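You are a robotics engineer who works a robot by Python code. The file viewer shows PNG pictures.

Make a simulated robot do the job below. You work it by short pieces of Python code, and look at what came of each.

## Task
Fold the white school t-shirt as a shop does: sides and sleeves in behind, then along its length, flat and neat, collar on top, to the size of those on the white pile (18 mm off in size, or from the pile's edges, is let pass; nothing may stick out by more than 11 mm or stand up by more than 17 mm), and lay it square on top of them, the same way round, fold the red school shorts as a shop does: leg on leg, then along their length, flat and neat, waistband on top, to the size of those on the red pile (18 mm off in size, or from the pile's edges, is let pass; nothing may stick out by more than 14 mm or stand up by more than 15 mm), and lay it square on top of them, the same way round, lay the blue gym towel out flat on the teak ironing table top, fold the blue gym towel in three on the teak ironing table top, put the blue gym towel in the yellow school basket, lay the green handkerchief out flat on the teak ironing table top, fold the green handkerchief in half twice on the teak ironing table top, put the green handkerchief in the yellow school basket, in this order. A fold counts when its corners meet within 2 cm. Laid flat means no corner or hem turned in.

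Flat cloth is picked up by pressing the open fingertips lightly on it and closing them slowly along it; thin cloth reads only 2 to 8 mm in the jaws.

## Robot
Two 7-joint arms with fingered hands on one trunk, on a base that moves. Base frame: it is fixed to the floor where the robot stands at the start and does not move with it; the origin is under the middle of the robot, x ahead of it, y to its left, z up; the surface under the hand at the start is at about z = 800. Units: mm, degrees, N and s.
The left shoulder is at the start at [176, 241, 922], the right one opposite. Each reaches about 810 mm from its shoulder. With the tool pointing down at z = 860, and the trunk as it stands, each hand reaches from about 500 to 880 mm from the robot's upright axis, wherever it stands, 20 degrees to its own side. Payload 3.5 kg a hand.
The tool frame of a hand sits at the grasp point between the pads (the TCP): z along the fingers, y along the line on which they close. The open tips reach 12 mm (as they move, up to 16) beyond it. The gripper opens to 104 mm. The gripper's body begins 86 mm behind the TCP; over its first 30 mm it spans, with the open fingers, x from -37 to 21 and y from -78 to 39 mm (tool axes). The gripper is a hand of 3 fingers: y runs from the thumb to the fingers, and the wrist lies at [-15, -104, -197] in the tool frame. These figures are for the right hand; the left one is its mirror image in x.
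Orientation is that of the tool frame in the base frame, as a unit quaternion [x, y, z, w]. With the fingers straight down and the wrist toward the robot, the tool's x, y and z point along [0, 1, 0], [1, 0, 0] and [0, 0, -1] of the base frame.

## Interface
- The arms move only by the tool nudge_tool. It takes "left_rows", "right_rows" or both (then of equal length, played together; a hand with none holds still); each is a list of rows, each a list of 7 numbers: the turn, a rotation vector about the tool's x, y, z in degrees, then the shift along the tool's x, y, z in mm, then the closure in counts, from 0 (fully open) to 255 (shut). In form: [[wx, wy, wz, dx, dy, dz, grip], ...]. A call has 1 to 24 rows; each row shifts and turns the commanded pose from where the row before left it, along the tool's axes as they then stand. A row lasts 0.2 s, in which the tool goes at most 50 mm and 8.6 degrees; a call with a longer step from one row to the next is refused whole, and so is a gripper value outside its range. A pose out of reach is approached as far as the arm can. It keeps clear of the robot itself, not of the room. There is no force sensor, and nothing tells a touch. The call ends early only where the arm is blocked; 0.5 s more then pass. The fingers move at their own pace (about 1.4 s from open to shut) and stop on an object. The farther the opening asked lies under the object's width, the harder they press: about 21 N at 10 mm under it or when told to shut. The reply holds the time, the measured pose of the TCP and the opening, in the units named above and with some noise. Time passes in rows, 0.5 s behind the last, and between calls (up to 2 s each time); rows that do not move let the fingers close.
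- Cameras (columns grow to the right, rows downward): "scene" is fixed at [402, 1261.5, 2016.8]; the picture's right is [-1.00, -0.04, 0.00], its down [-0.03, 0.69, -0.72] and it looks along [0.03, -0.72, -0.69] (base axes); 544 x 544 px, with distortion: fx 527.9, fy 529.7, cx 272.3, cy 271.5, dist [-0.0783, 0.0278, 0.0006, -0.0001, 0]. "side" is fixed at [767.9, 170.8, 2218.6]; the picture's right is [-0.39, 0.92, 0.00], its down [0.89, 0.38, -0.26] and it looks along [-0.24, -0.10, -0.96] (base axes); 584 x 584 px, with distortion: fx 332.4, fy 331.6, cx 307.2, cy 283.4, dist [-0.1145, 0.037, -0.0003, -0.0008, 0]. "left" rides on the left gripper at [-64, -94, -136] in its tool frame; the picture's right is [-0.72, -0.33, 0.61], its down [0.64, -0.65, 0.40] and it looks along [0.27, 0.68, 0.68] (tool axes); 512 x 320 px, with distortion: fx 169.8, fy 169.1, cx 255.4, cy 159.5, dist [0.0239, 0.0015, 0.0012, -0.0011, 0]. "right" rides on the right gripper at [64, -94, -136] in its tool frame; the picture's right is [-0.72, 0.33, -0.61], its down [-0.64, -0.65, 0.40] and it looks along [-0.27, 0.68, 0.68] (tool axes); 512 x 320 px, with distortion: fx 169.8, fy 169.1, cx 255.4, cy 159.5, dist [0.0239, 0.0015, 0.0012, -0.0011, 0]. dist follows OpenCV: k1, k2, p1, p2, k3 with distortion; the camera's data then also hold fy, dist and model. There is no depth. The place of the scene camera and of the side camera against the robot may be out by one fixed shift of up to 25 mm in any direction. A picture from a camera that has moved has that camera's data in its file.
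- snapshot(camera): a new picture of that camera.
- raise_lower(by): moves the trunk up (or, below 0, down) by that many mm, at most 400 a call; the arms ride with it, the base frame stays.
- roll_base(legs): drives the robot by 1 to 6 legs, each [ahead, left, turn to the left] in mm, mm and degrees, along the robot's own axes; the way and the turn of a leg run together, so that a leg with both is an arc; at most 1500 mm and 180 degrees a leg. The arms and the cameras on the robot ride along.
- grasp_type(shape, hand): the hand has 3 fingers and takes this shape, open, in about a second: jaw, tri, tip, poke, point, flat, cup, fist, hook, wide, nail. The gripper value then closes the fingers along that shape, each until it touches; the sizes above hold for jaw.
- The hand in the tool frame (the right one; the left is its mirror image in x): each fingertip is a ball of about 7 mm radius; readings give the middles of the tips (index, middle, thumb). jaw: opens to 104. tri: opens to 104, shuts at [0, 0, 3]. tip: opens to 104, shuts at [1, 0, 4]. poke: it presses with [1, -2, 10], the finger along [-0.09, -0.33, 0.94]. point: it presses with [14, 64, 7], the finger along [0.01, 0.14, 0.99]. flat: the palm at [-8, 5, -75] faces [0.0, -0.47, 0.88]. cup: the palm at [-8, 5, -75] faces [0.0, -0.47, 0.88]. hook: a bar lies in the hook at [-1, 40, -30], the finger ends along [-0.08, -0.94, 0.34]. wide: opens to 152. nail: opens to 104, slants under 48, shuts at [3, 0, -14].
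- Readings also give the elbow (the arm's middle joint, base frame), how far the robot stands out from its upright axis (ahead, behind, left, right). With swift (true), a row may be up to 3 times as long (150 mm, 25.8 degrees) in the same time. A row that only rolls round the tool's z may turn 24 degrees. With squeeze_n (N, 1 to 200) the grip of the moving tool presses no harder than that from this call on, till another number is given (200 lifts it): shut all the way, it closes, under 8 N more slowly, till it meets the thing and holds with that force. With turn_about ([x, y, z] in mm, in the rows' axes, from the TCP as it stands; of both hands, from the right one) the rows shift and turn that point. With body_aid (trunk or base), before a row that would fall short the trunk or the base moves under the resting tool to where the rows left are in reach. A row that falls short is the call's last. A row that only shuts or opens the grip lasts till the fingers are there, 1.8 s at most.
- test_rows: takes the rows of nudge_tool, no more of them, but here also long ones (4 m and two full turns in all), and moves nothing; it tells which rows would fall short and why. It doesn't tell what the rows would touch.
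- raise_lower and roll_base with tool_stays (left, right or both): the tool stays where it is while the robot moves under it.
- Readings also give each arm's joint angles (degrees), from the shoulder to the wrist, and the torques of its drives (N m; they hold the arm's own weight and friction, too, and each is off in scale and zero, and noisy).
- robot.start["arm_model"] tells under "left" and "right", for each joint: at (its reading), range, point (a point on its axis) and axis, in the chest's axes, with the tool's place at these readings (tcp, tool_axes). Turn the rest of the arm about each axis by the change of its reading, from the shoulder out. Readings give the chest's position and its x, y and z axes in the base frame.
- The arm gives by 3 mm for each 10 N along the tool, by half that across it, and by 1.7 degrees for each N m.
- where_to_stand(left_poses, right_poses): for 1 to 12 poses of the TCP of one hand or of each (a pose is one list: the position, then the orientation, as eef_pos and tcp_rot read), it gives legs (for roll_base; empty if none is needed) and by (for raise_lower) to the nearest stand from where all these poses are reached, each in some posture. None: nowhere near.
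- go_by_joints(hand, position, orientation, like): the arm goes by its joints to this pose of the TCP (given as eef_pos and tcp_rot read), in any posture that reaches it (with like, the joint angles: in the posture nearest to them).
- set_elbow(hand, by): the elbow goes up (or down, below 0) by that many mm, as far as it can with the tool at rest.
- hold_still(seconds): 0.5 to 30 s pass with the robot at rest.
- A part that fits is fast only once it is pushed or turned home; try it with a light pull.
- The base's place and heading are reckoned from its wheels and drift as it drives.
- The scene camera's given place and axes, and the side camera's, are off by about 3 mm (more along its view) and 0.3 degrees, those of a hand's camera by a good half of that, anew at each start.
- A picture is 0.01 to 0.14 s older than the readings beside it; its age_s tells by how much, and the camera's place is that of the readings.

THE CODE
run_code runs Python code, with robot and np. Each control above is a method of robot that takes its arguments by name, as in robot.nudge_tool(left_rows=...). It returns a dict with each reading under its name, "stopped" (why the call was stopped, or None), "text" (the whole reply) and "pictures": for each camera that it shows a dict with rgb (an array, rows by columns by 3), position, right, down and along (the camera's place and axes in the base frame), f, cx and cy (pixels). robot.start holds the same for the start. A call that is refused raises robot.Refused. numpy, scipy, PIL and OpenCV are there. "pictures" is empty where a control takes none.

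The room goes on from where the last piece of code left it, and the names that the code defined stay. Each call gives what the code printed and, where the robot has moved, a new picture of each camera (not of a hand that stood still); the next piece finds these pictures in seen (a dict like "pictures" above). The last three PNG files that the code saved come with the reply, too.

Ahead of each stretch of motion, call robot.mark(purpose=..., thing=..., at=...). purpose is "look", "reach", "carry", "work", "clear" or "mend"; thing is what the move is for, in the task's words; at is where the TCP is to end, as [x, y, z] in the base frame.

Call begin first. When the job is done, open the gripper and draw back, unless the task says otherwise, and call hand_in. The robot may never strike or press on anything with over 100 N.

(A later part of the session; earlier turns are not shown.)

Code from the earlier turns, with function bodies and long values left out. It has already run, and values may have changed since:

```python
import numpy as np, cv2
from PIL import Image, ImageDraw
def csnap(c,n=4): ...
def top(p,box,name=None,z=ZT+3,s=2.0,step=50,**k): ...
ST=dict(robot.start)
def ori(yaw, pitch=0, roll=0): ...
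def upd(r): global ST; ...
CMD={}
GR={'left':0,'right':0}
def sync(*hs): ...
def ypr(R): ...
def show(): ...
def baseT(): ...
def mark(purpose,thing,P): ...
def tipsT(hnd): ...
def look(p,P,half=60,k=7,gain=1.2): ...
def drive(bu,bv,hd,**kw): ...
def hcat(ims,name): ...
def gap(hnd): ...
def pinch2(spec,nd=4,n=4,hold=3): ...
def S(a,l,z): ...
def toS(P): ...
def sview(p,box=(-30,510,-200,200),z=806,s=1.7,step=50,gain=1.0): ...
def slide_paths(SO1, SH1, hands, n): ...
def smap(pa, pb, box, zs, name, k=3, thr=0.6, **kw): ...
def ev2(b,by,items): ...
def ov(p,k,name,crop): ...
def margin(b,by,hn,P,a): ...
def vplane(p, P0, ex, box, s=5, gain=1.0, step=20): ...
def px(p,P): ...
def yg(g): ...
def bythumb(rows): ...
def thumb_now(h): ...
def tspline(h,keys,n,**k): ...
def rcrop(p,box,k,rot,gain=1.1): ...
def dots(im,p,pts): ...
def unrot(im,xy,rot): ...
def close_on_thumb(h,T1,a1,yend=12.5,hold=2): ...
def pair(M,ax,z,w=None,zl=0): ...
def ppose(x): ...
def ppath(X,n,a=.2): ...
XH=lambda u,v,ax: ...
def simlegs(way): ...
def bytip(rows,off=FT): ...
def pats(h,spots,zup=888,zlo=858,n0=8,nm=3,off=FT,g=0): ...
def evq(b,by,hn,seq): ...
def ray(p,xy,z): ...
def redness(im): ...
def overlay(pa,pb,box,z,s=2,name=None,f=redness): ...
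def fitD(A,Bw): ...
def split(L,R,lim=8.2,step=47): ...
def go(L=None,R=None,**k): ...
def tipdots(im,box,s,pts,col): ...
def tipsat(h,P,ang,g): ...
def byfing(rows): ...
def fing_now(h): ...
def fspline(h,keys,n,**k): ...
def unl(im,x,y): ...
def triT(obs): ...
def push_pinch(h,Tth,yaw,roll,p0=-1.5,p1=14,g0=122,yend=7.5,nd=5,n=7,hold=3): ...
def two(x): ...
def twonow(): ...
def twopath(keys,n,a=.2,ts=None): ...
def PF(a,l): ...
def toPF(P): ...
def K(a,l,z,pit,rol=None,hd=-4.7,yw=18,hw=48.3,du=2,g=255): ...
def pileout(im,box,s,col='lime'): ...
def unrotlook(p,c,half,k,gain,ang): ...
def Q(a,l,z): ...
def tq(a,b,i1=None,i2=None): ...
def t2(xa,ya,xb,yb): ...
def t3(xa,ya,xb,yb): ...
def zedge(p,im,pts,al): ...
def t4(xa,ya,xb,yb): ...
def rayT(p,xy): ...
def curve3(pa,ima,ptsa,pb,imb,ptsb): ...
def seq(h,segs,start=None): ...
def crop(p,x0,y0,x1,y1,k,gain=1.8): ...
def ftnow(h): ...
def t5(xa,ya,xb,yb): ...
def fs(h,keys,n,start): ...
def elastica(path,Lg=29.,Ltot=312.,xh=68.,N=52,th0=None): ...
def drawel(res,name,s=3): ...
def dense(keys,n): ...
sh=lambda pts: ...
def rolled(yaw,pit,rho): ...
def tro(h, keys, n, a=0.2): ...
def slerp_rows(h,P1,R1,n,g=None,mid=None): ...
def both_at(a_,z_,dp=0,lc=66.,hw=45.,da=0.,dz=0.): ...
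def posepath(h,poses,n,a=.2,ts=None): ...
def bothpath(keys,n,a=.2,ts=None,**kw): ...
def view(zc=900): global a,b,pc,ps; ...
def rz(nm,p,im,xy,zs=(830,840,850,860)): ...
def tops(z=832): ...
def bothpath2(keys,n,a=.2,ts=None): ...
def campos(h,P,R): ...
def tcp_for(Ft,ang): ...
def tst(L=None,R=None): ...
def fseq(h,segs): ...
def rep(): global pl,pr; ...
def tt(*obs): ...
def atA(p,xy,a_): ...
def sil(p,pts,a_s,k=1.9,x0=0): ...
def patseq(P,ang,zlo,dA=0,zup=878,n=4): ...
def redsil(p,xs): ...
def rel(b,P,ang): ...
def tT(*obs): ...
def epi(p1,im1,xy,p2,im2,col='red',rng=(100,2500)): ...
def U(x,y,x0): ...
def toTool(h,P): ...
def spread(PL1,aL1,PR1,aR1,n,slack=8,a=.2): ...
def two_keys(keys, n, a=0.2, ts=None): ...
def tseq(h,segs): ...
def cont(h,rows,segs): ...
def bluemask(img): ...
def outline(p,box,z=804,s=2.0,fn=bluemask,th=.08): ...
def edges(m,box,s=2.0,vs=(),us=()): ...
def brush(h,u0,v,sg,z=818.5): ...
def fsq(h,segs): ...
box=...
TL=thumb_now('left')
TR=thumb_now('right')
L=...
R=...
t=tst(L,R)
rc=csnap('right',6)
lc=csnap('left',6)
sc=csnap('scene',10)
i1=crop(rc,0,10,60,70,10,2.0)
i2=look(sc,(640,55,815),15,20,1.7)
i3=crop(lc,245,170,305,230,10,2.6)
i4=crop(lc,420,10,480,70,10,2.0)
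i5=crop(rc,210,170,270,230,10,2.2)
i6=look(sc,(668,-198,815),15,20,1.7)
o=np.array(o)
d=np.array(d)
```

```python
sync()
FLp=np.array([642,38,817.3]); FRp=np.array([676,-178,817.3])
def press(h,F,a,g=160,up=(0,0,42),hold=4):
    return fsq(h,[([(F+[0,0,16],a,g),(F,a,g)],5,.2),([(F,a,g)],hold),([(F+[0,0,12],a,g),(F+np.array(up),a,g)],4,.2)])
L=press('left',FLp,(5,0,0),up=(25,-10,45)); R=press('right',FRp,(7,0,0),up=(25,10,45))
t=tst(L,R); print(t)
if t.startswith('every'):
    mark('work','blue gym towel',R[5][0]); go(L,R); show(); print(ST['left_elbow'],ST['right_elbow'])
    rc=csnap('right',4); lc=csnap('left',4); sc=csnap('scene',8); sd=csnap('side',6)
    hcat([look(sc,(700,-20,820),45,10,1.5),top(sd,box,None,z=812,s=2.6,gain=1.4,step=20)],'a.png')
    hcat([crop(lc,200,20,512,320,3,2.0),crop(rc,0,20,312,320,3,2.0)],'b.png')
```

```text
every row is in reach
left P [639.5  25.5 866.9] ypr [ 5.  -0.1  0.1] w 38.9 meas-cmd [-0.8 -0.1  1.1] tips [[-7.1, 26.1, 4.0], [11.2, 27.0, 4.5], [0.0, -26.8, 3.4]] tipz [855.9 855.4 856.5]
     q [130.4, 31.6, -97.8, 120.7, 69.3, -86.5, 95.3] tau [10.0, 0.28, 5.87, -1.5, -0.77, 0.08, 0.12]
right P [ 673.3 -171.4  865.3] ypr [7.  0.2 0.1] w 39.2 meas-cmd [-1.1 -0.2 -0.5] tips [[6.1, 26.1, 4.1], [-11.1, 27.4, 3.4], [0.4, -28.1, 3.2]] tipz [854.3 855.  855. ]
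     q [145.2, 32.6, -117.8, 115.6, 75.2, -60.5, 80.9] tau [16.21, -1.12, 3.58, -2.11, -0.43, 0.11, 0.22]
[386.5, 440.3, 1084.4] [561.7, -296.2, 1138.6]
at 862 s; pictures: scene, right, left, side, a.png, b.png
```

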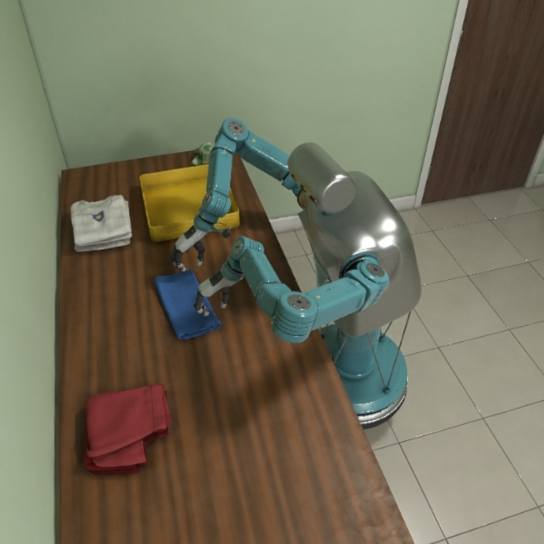

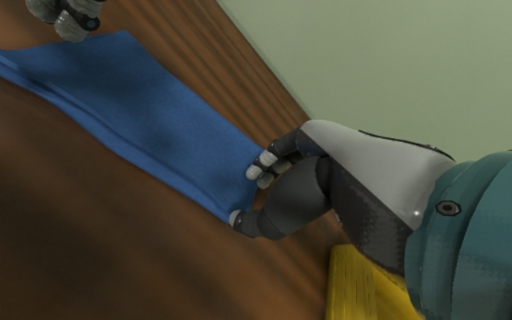

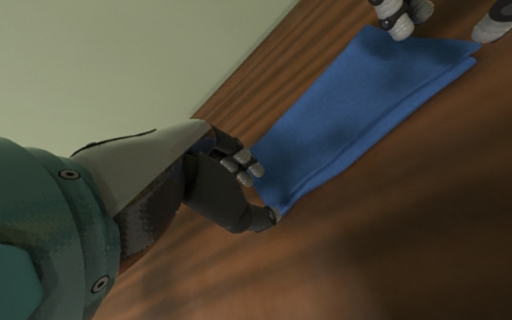

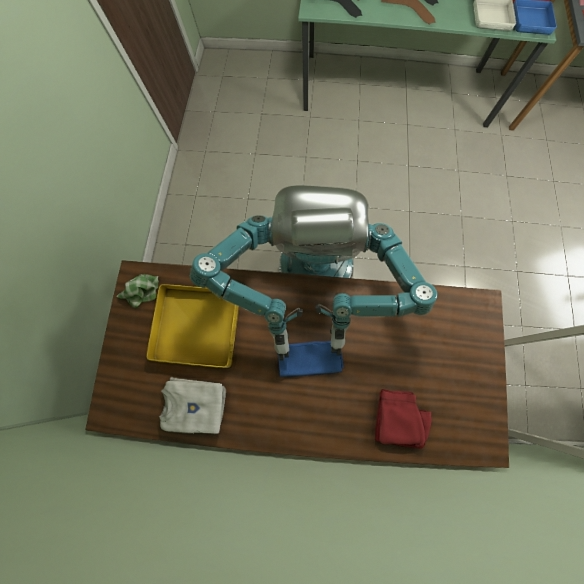

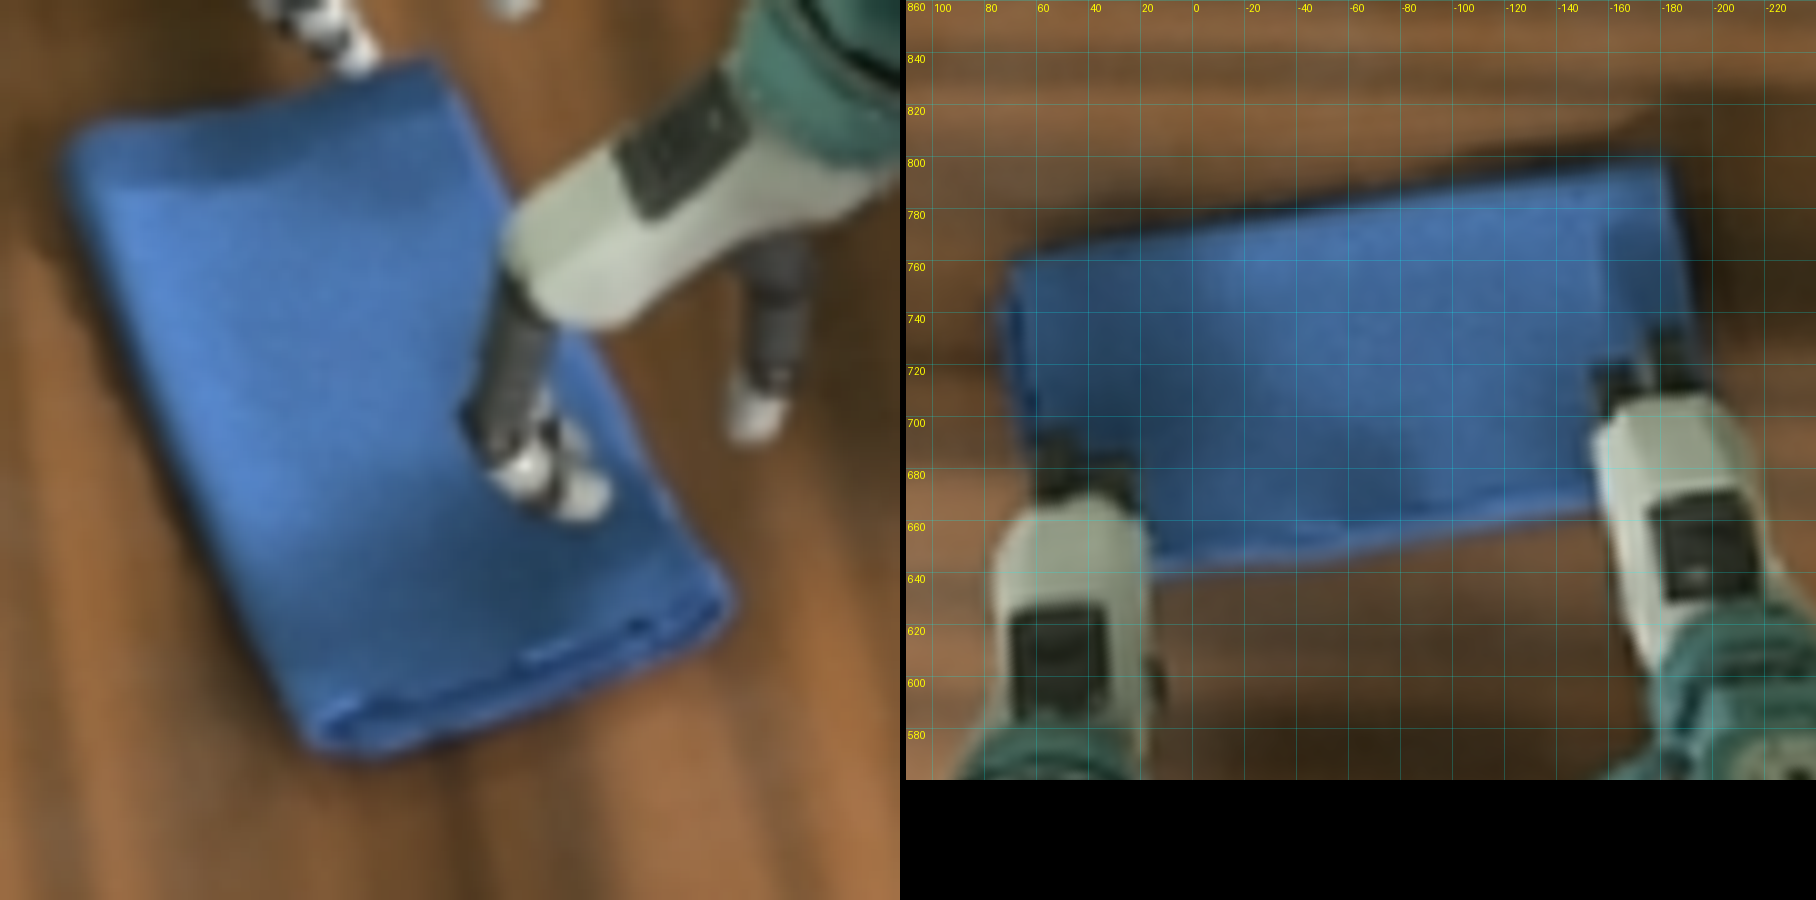

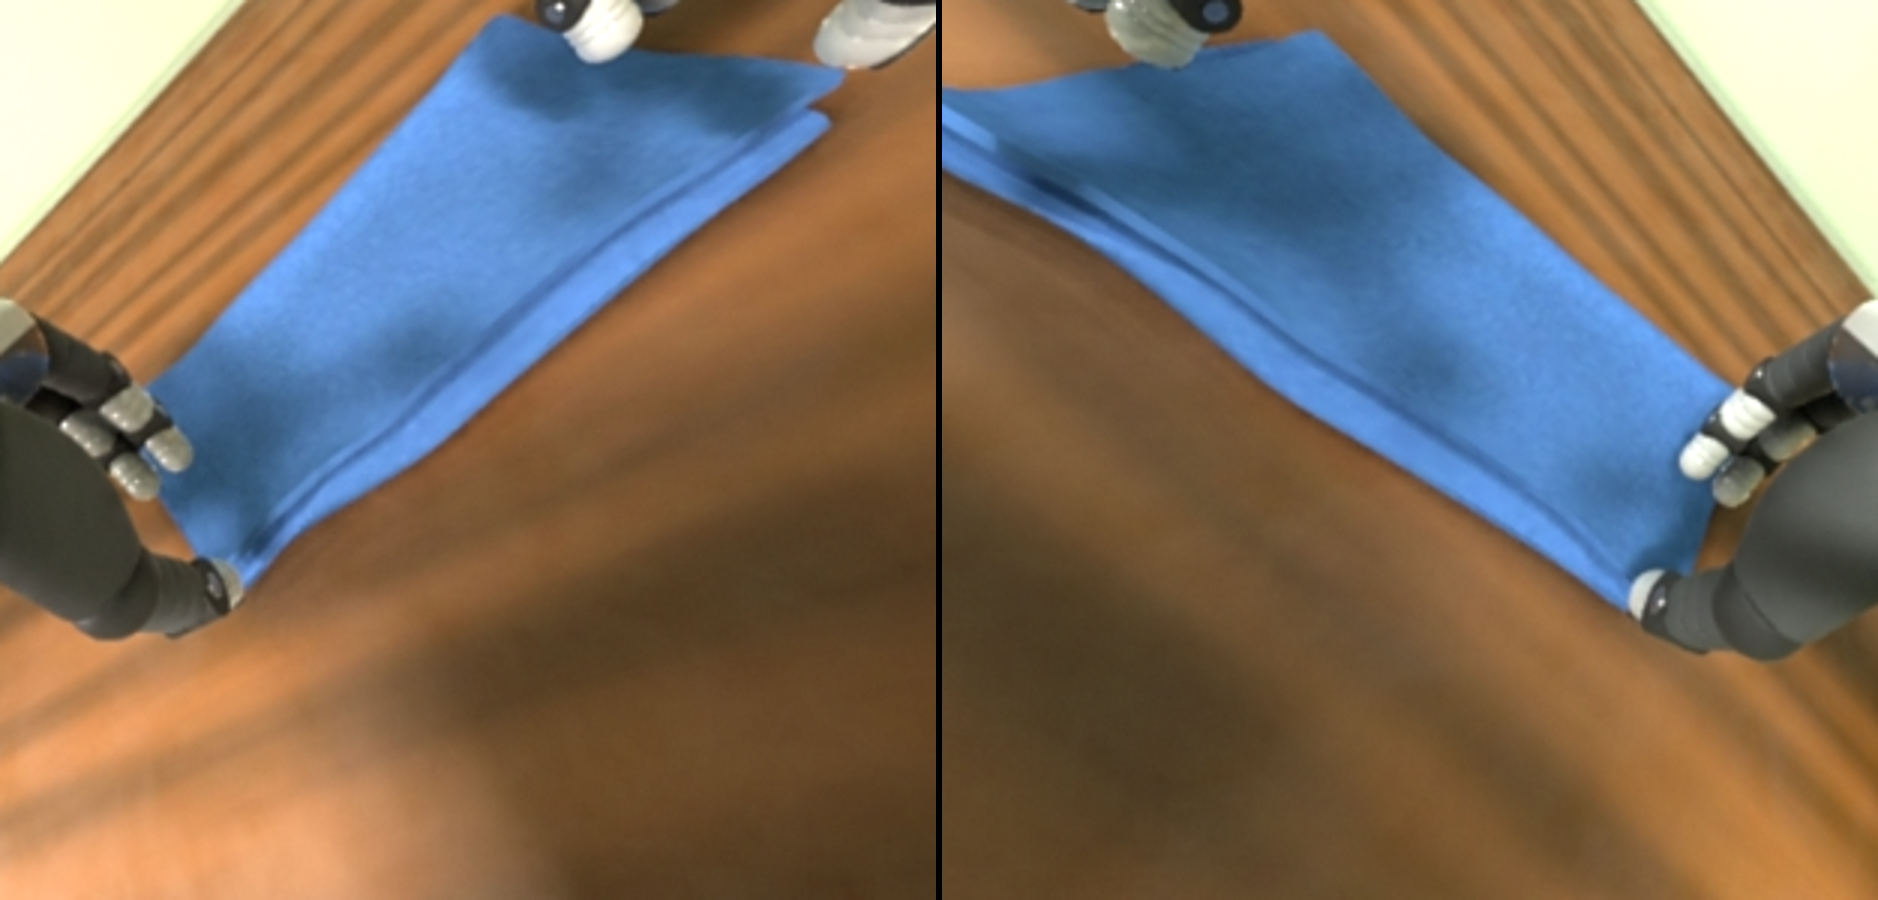

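```python
mark('reach','blue gym towel',(718,-162,820))
r=upd(robot.raise_lower(by=130,tool_stays='both')); sync(); print(r['stopped'],ST['left_elbow'],ST['right_elbow'])
FLp=np.array([720,30,816.3]); FRp=np.array([745,-158,816.3])
L=fsq('left',[([(FLp+[-6,0,20],(7,0,0),160),(FLp,(7,0,0),160)],6,.2),([(FLp,(7,0,0),160)],1),([(FLp+[2,-1,0],(0,0,0),160)],5,.2)])
R=fsq('right',[([(FRp+[-6,0,20],(7,0,0),160),(FRp,(7,0,0),160)],6,.2),([(FRp,(7,0,0),160)],1),([(FRp+[-22,-2.5,0],(0,0,0),160)],5,.2)])
t=tst(L,R); print(t)
if t.startswith('every'):
    mark('carry','blue gym towel',R[-1][0]); go(L,R); show(); print(ST['left_elbow'],ST['right_elbow'])
    rc=csnap('right',3); lc=csnap('left',3); sc=csnap('scene',4); sd=csnap('side',4)
    hcat([look(sc,(700,-20,820),45,10,1.5),top(sd,box,None,z=812,s=2.6,gain=1.4,step=20)],'a.png')
```

```text
None [365.8, 413.3, 1155.2] [544.0, -265.8, 1202.3]
every row is in reach
left P [696.1  30.5 821.3] ypr [0.3 0.2 0.3] w 39.0 meas-cmd [0.9 1.5 1.5] tips [[-6.1, 26.6, 3.1], [11.1, 25.8, 3.9], [0.0, -26.8, 3.4]] tipz [811.3 810.6 810.8]
     q [103.5, 23.8, -113.8, 93.0, 50.0, -59.6, 88.2] tau [10.92, 0.45, 5.07, -1.01, -0.24, -0.04, -0.02]
right P [ 699.5 -161.7  822.2] ypr [0.3 0.2 0.3] w 36.5 meas-cmd [ 3.3 -1.2  2.4] tips [[6.1, 27.1, 4.3], [-11.1, 26.6, 3.3], [1.1, -27.9, 3.1]] tipz [811.  811.9 812. ]
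     q [110.5, 20.3, -124.0, 92.1, 54.3, -51.6, 92.4] tau [16.37, -0.8, 2.26, -0.36, 0.11, -0.14, 0.02]
[377.0, 397.1, 1126.1] [551.4, -238.7, 1159.7]
at 867 s; pictures: scene, right, left, side, a.png
```

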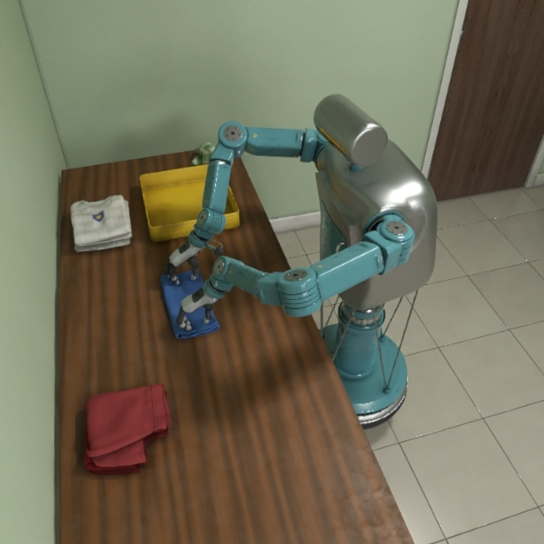

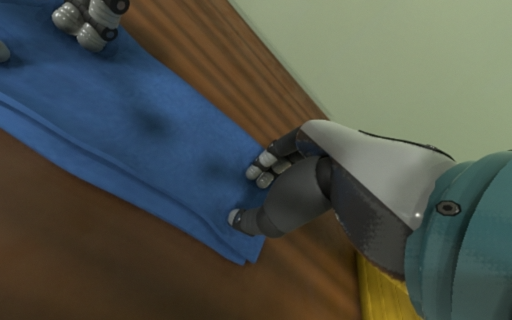

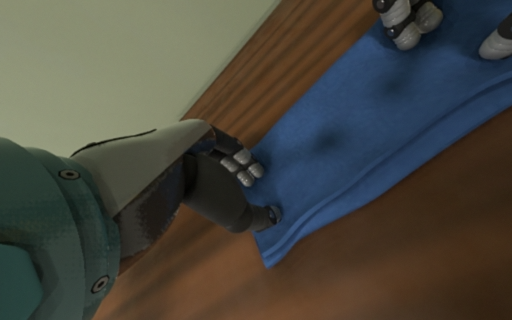

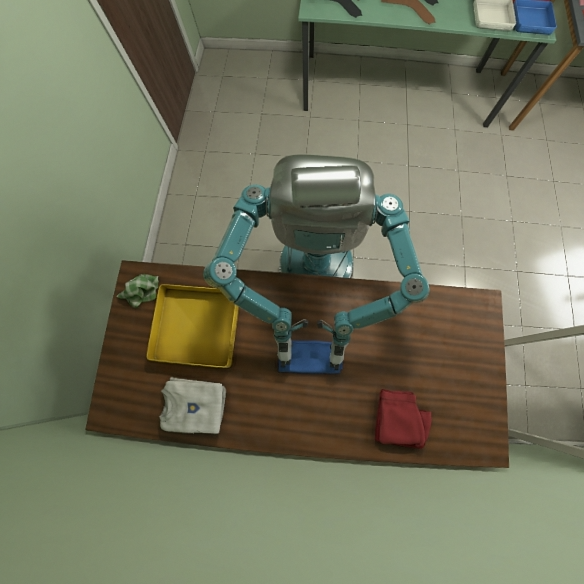

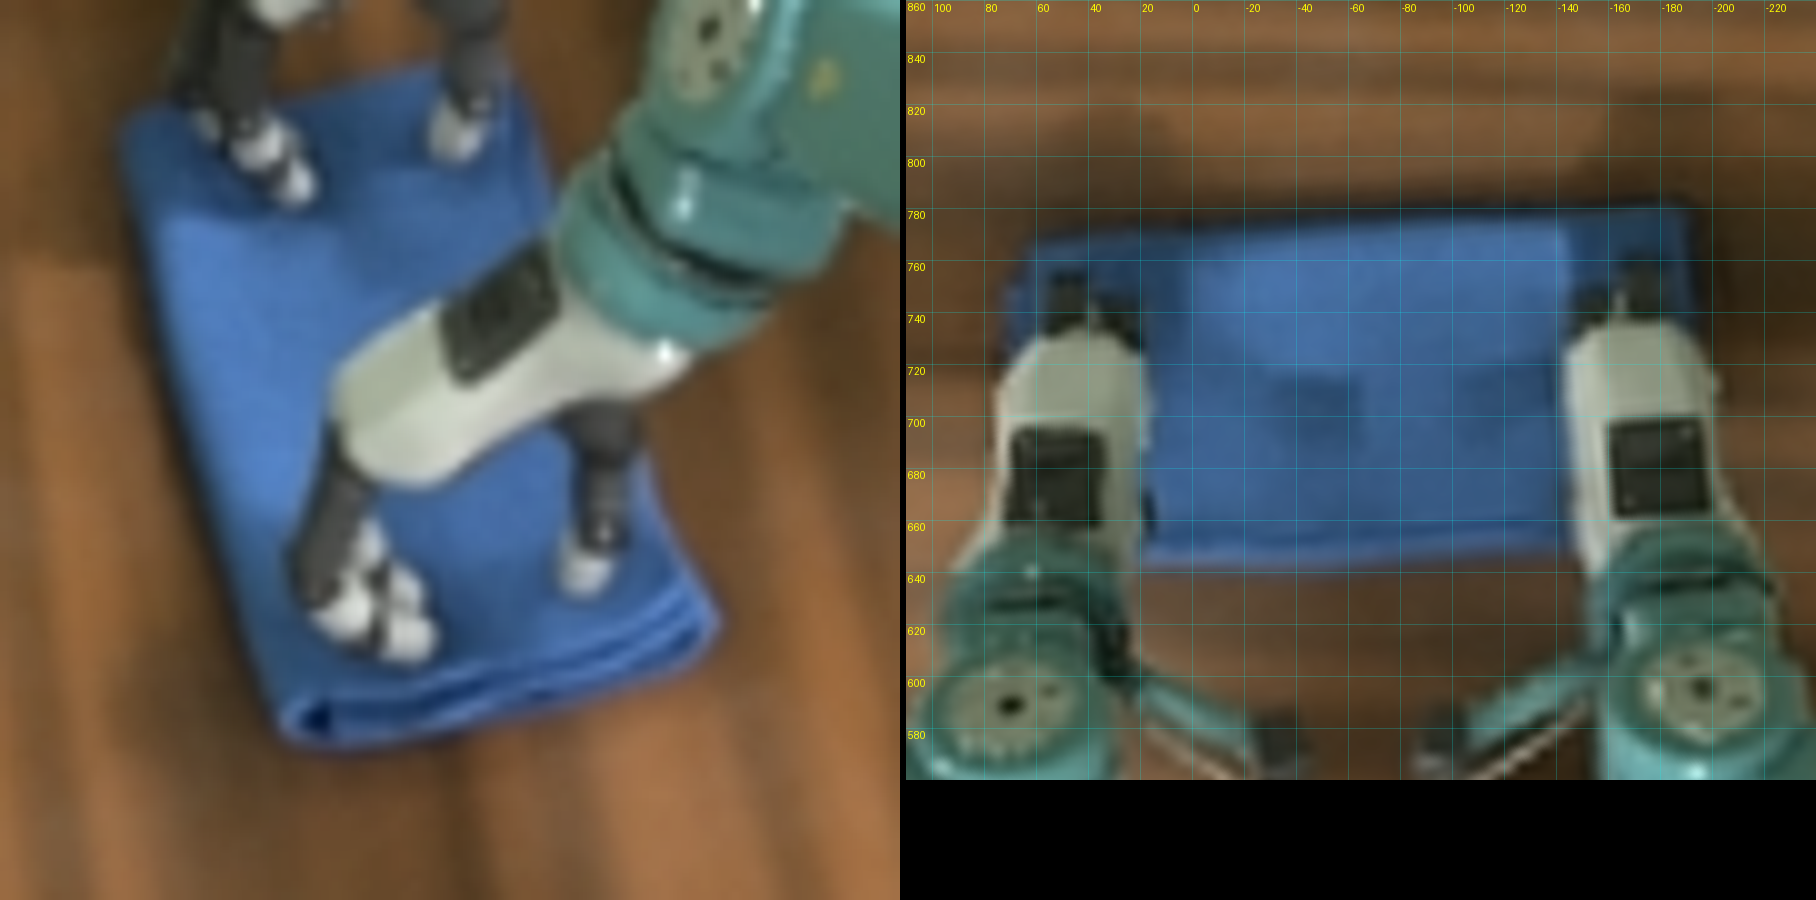

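```python
b=baseT(); print(b)
mark('carry','blue gym towel',CMD['right'][0]-[70,0,0])
r=drive(b[0]-70,b[1],b[2]); print(r['stopped']); show()
rc=csnap('right',3); lc=csnap('left',3); sc=csnap('scene',4); sd=csnap('side',4)
box=(490,790,-240,110)
hcat([look(sc,(630,-20,820),45,10,1.5),top(sd,box,None,z=812,s=2.6,gain=1.4,step=20)],'a.png')
```

```text
(np.float64(94.3971892471539), np.float64(-65.2731851030156), np.float64(-0.32157190935606117))
base [ 23.5 -62.2  -0.1] t 868.9
None
left P [624.9  31.5 821.3] ypr [0.3 0.  0.3] w 40.3 meas-cmd [0. 0. 0.] tips [[-6.4, 25.4, 3.3], [11.1, 25.8, 3.9], [-0.1, -28.6, 2.7]] tipz [811.  810.5 811.6]
     q [103.5, 23.8, -113.8, 93.0, 50.0, -59.6, 88.2] tau [11.13, 0.16, 5.31, -0.88, -0.36, 0.11, 0.02]
right P [ 625.6 -160.4  822.3] ypr [ 0.3 -0.3  0.2] w 37.1 meas-cmd [0. 0. 0.] tips [[6.6, 24.7, 3.8], [-11.1, 25.3, 3.9], [0.2, -25.6, 2.5]] tipz [811.4 811.2 812.9]
     q [110.5, 20.3, -124.0, 92.2, 54.6, -51.8, 92.4] tau [17.53, -0.57, 2.72, -0.93, -0.21, 0.08, 0.08]
at 869 s; pictures: scene, right, left, side, a.png
```

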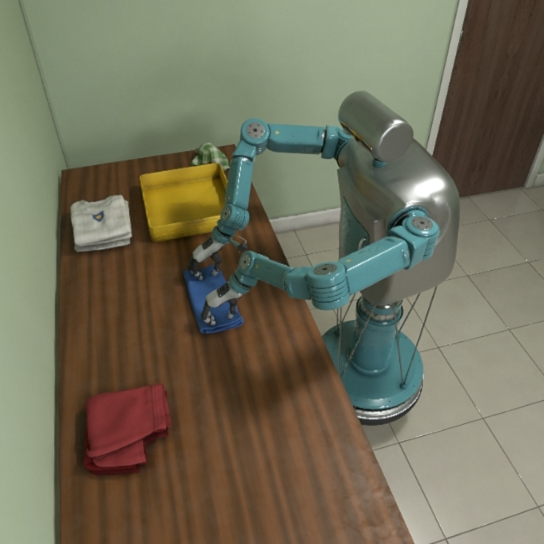

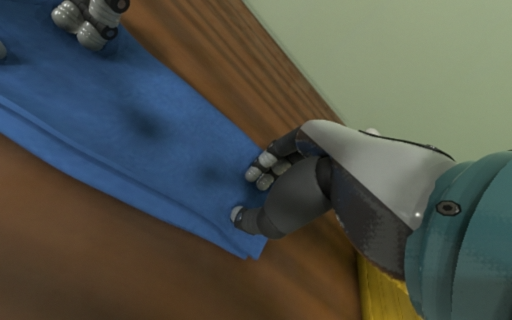

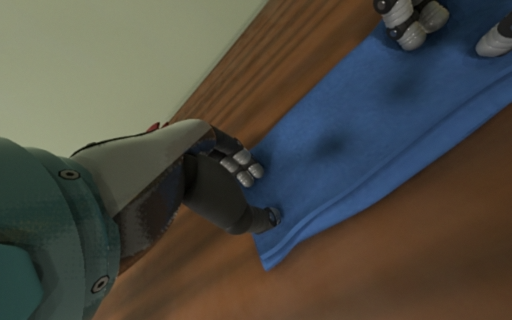

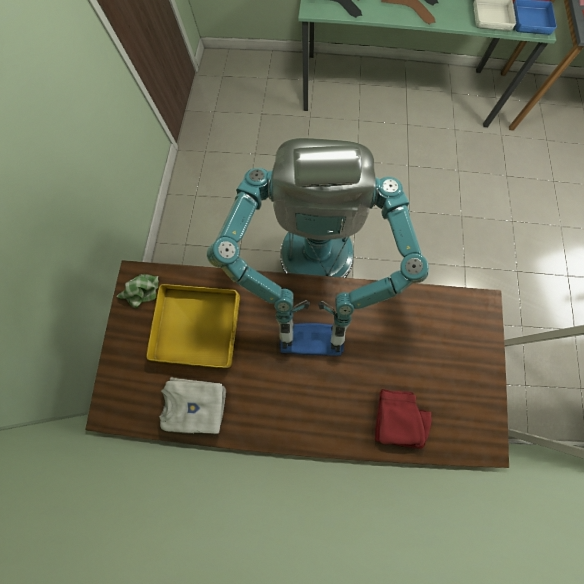

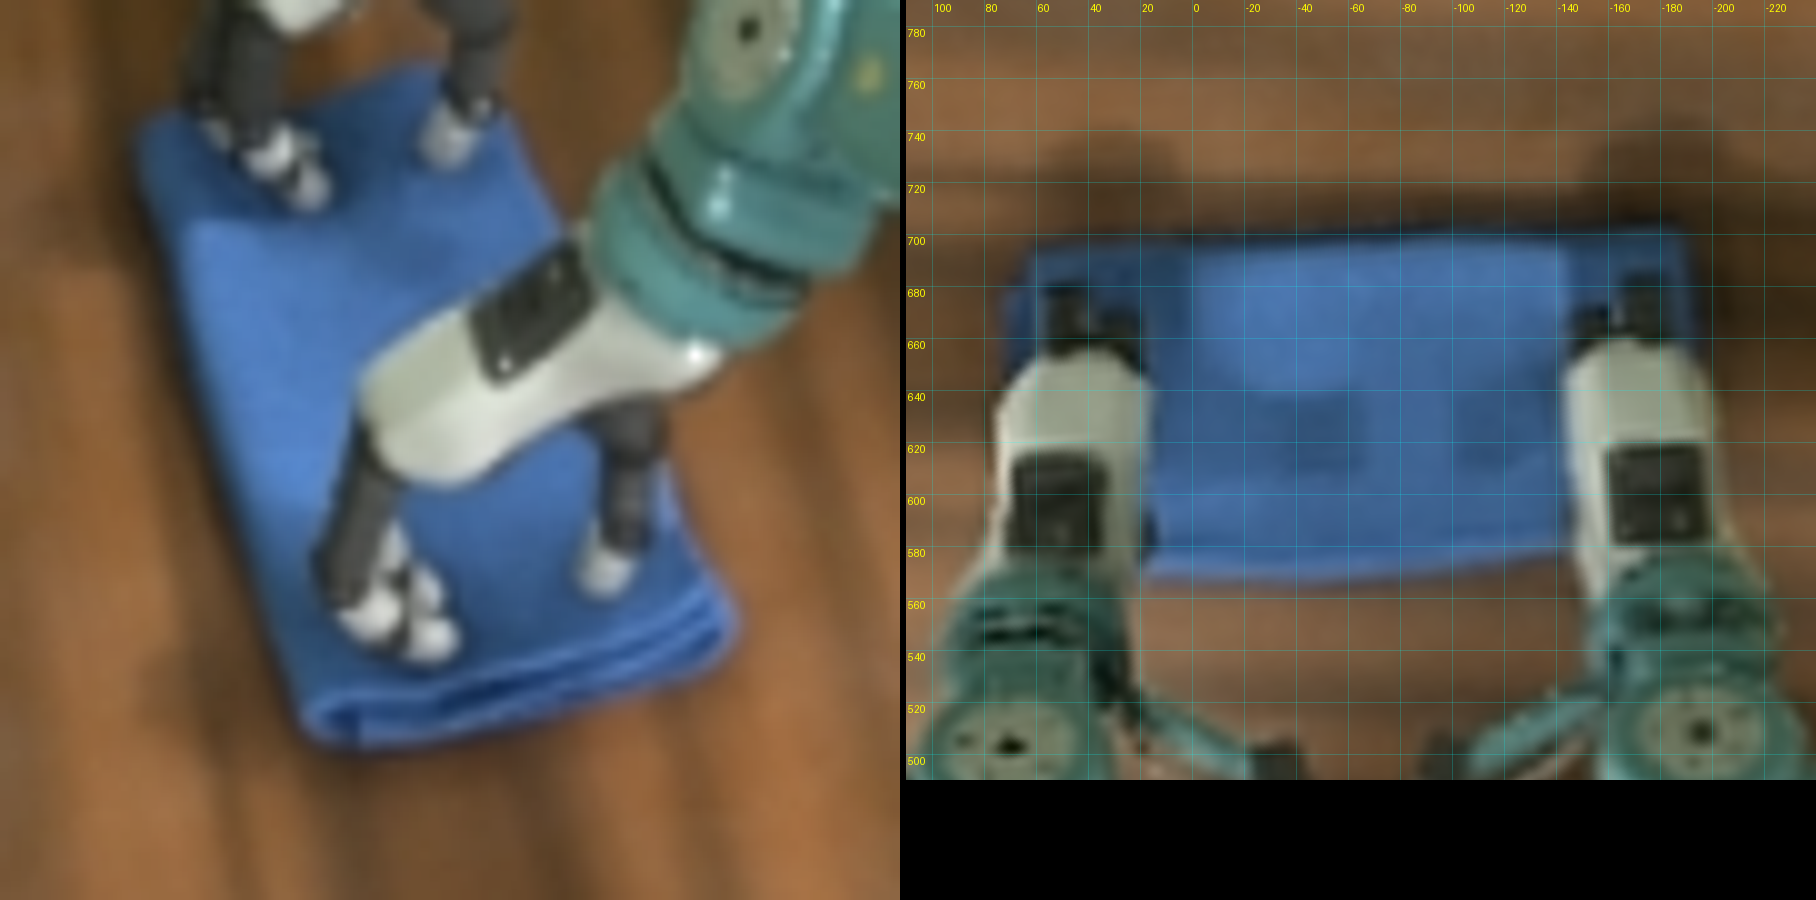

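```python
bl=(545,665,-20,100); br=(545,665,-230,-110)
hcat([top(lc,bl,None,z=812,s=6,gain=2,step=10),top(rc,br,None,z=812,s=6,gain=2,step=10)],'a.png')
r=upd(robot.hold_still(seconds=.5)); show()
```

```text
left P [623.2  31.4 822.8] ypr [0.3 0.  0.3] w 37.0 meas-cmd [-1.7 -0.   1.5] tips [[-6.1, 26.1, 3.7], [9.8, 26.7, 3.9], [0.8, -27.4, 3.1]] tipz [812.1 812.  812.7]
     q [103.6, 23.8, -113.7, 93.0, 50.2, -59.7, 88.0] tau [11.2, -0.13, 5.43, -1.23, -0.48, 0.15, 0.11]
right P [ 625.4 -160.1  822.1] ypr [ 0.3 -0.3  0.2] w 35.0 meas-cmd [-0.2  0.3 -0.2] tips [[6.0, 22.9, 3.7], [-10.7, 24.1, 2.4], [0.0, -23.7, 3.6]] tipz [811.3 812.5 811.6]
     q [110.6, 20.3, -123.9, 92.3, 54.7, -51.9, 92.3] tau [18.29, -0.22, 2.78, -0.7, -0.14, -0.02, 0.09]
at 870 s; pictures: scene, left, side, a.png
```

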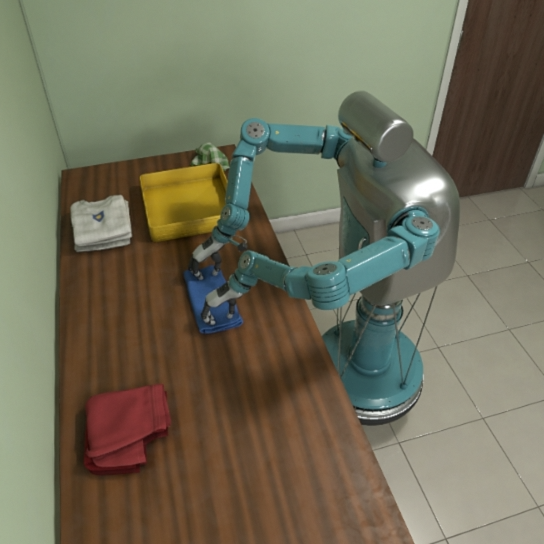

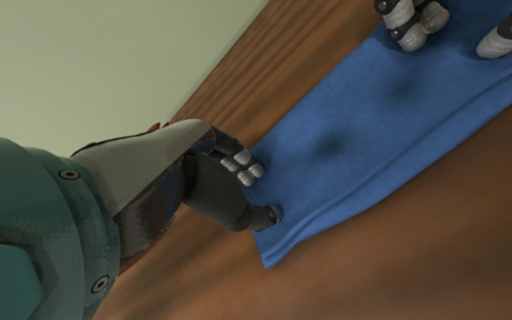

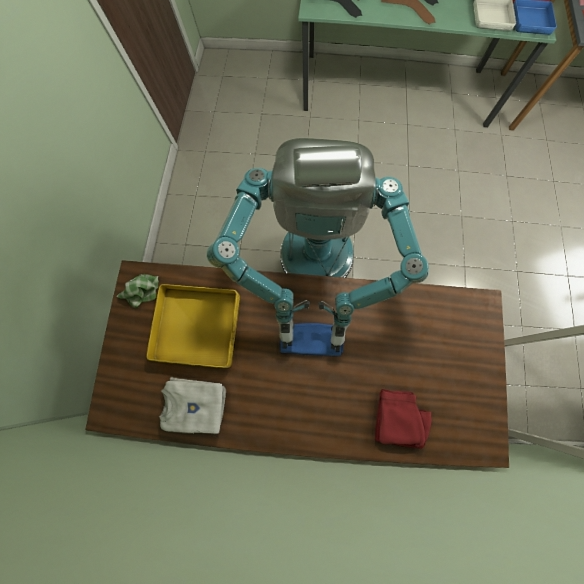

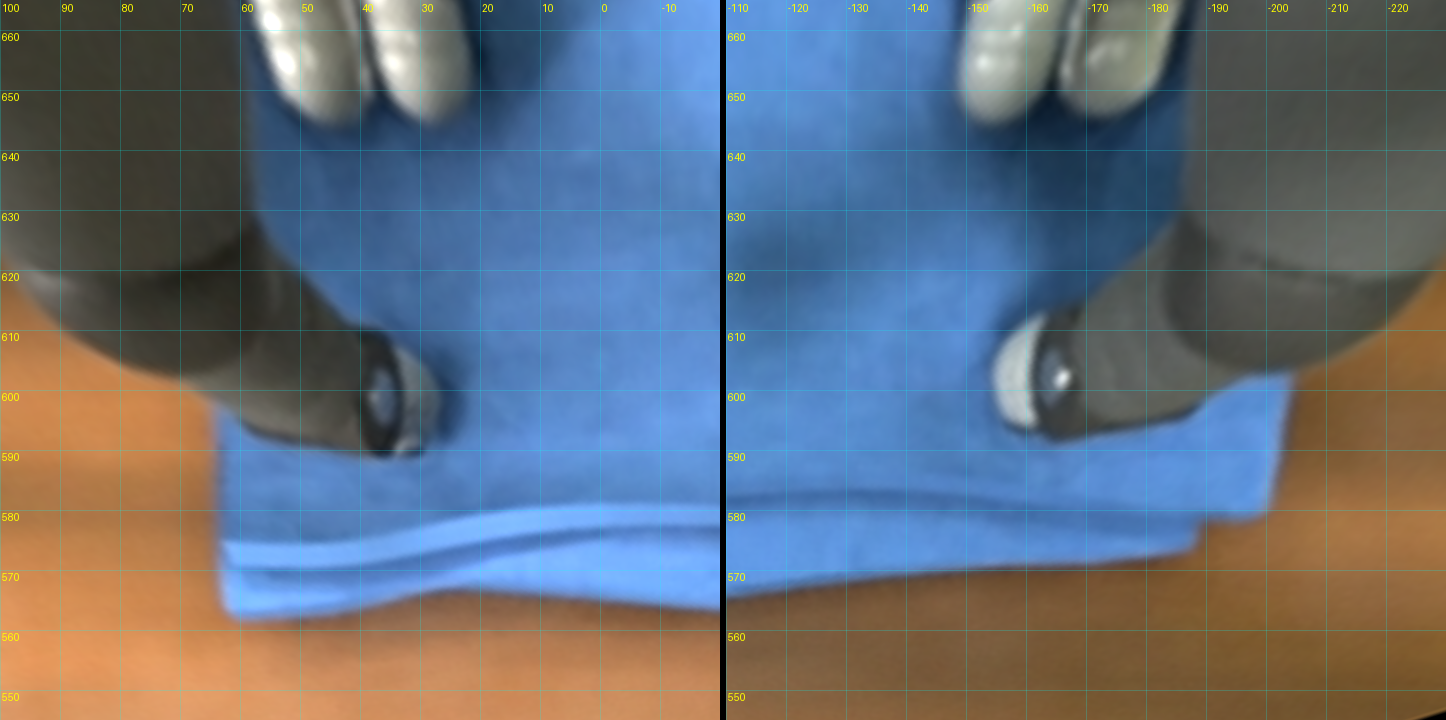

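```python
sync()
FLn=np.mean(tipsT('left')[:2],0); FRn=np.mean(tipsT('right')[:2],0); print(FLn.round(1),FRn.round(1))
def holdF(h,F,a,g,n,z):
    sx=1 if h=='right' else -1; out=[]; a0=ypr(CMD[h][1])
    for i in range(1,n+1):
        t=min(1,i/(n-1)); R_=ori(*(a0+(np.array(a)-a0)*t)); gg=GR[h] if i<n-1 else g
        y=(np.mean([x[1] for x in ST[h+'_fingertips'][:2]]) if i<n else yg(g))
        out.append((np.array([F[0],F[1],z])-R_@np.array([-2.5*sx,y,3.7]),R_,gg))
    return out
L=holdF('left',FLn,(0,-9,0),148,5,816.8); R=holdF('right',FRn,(0,-9,0),148,5,816.6)
mark('carry','blue gym towel',CMD['right'][0]-[260,0,0]); go(L,R); show()
b=baseT(); r=drive(b[0]-258,b[1],b[2]); print(r['stopped']); show()
rc=csnap('right',3); lc=csnap('left',3); sc=csnap('scene',4); sd=csnap('side',4)
box=(260,500,-240,110)
hcat([look(sc,(380,-20,820),45,10,1.5),top(sd,box,None,z=808,s=2.6,gain=1.4,step=20)],'a.png')
bl=(285,405,-20,100); br=(285,405,-230,-110)
hcat([top(lc,bl,None,z=806,s=6,gain=2,step=10),top(rc,br,None,z=806,s=6,gain=2,step=10)],'b.png')
```

```text
[649.6  33.4 819. ] [ 648.8 -162.4  818.9]
left P [623.6  30.4 825.3] ypr [ 0.2 -8.4 -0. ] w 44.6 meas-cmd [ 2.5 -0.6  0.2] tips [[-6.2, 30.9, 4.1], [11.0, 29.9, 4.0], [-1.2, -29.4, 2.3]] tipz [809.7 809.9 820.3]
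     q [103.8, 22.3, -111.3, 85.8, 64.4, -59.5, 75.8] tau [11.26, 0.66, 4.98, -0.71, -0.1, 0.04, 0.01]
right P [ 621.7 -160.3  825. ] ypr [-0.1 -8.9 -0.1] w 44.3 meas-cmd [ 1.3 -0.5  0.1] tips [[5.7, 29.4, 4.4], [-11.4, 30.7, 3.5], [0.1, -29.7, 3.0]] tipz [809.1 809.8 819.6]
     q [110.6, 18.8, -121.8, 85.6, 70.9, -52.5, 78.2] tau [18.18, -0.33, 2.58, -0.13, -0.02, -0.03, 0.17]
base [-234.2  -62.3   -0.3] t 880.5
None
left P [368.7  30.2 826. ] ypr [ 0.2 -8.3 -0.1] w 43.3 meas-cmd [0. 0. 0.] tips [[-6.6, 28.2, 4.6], [10.4, 28.2, 4.0], [-1.2, -29.4, 2.3]] tipz [810.4 811.  821. ]
     q [103.7, 22.2, -111.3, 85.7, 64.4, -59.4, 75.9] tau [10.98, 0.19, 4.56, -0.24, 0.12, -0.07, 0.02]
right P [ 365.8 -160.3  825.1] ypr [-0.1 -8.9 -0.2] w 44.1 meas-cmd [0. 0. 0.] tips [[5.7, 29.4, 4.4], [-11.4, 28.8, 4.8], [0.1, -29.7, 3.0]] tipz [809.2 808.9 819.8]
     q [110.6, 18.8, -121.8, 85.5, 71.0, -52.5, 78.1] tau [17.12, -0.82, 2.7, -0.5, 0.05, 0.12, 0.11]
at 881 s; pictures: scene, right, left, side, a.png, b.png
```

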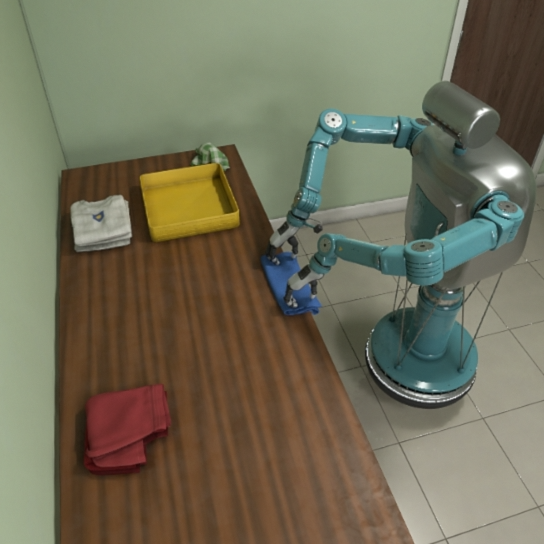

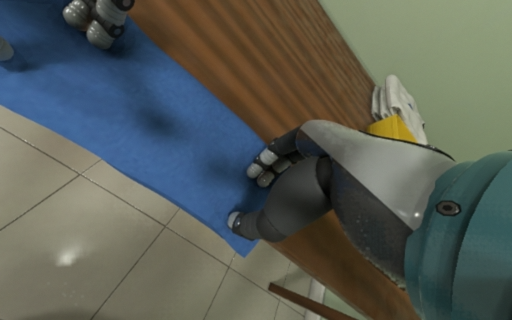

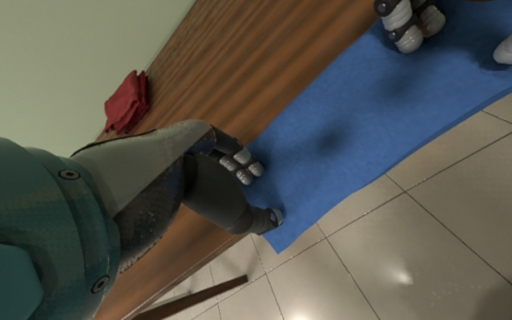

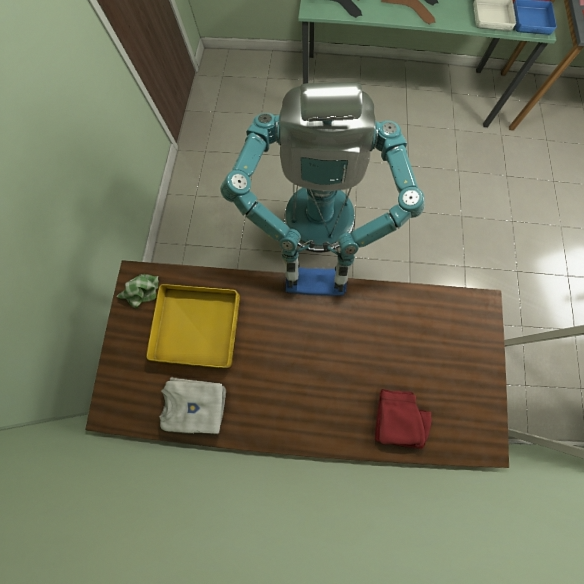

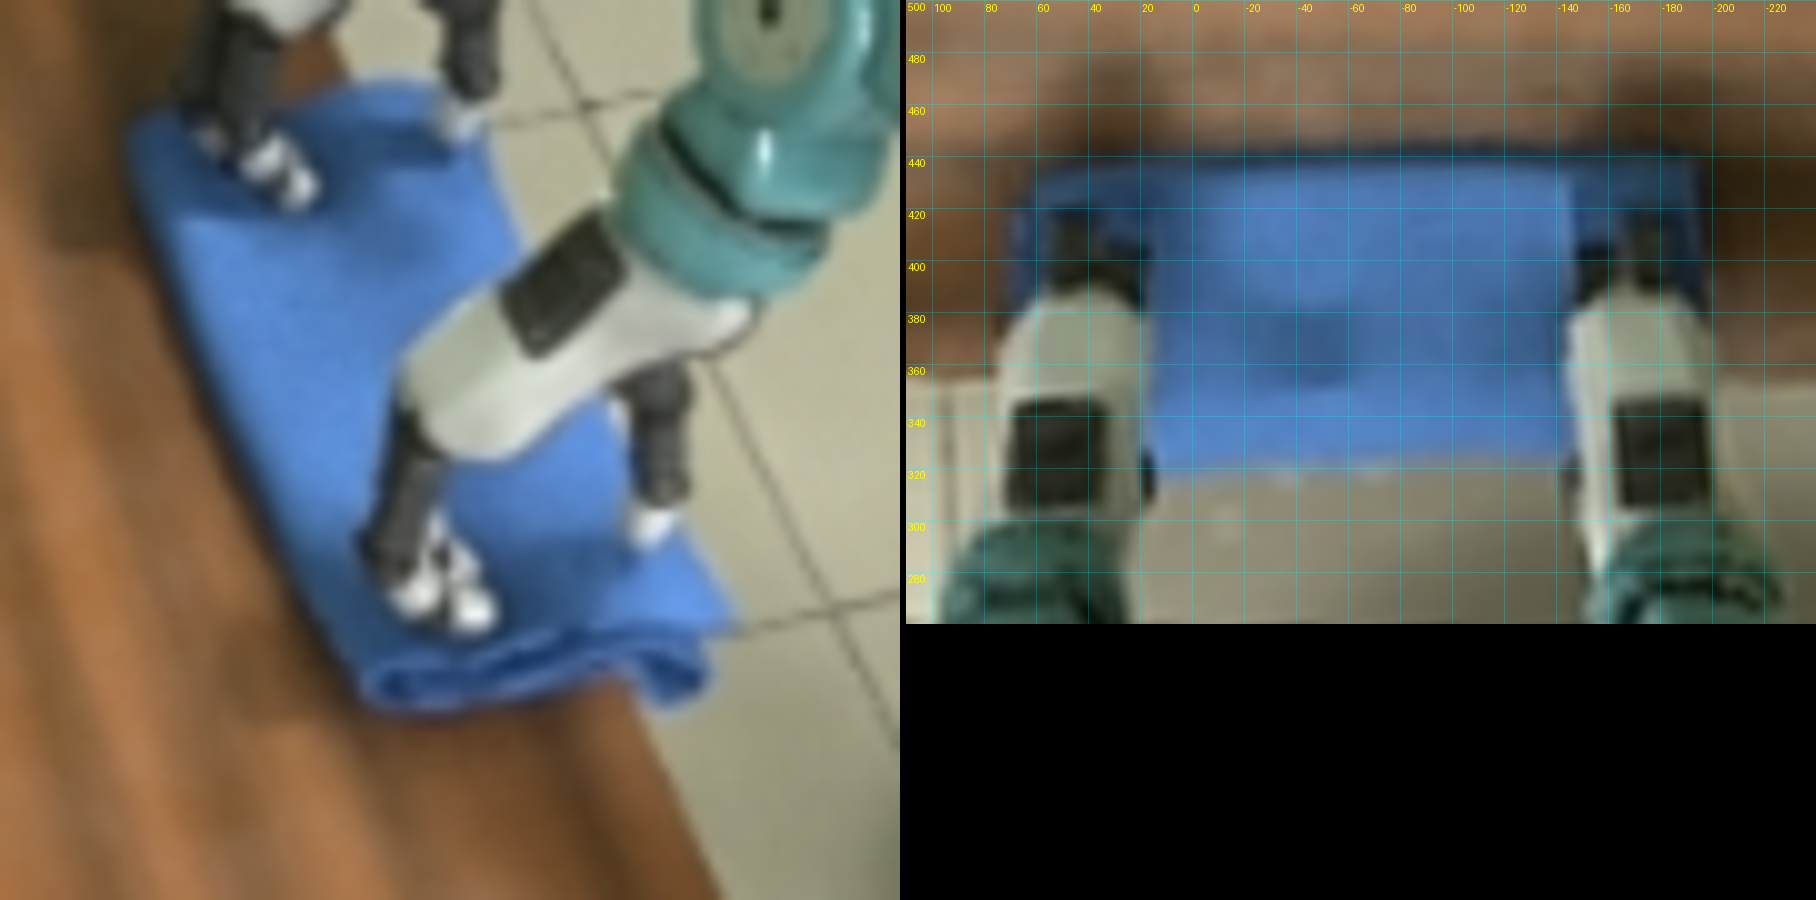

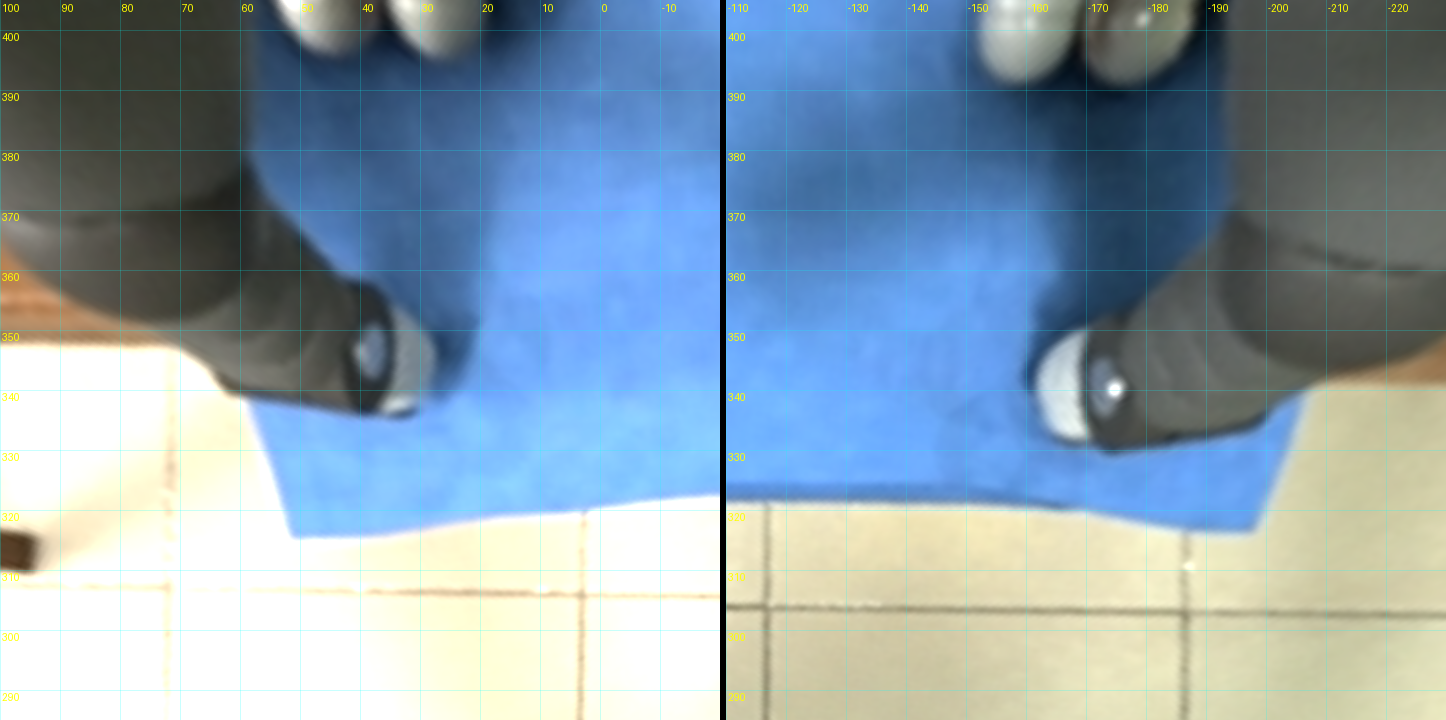

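```python
sc=csnap('scene',8); sd=csnap('side',8)
def tipview(p,P,half,k,hands=('left','right'),gain=1.4):
    im=look(p,P,half,k,gain); x0,y0,kk=im.info['map']; d=ImageDraw.Draw(im)
    for h in hands:
        for t_ in tipsT(h):
            x,y=px(p,t_); x=(x+.5-x0)*kk; y=(y+.5-y0)*kk; d.ellipse([x-3,y-3,x+3,y+3],fill='red')
    return im
hcat([tipview(sc,(370,30,815),20,20),tipview(sc,(370,-160,815),20,20)],'a.png')
for h,c,v in(('left',lc,110),('right',rc,-260)):
    pass
hcat([top(lc,(320,400,60,260),None,z=800.5,s=4,gain=1.5,step=10),top(rc,(320,400,-400,-200),None,z=800.5,s=4,gain=1.5,step=10)],'b.png')
hcat([top(sd,(320,400,60,260),None,z=800.5,s=4,gain=1.5,step=10),top(sd,(320,400,-400,-200),None,z=800.5,s=4,gain=1.5,step=10)],'c.png')
```

```text
at 881 s; pictures: a.png, b.png, c.png
```

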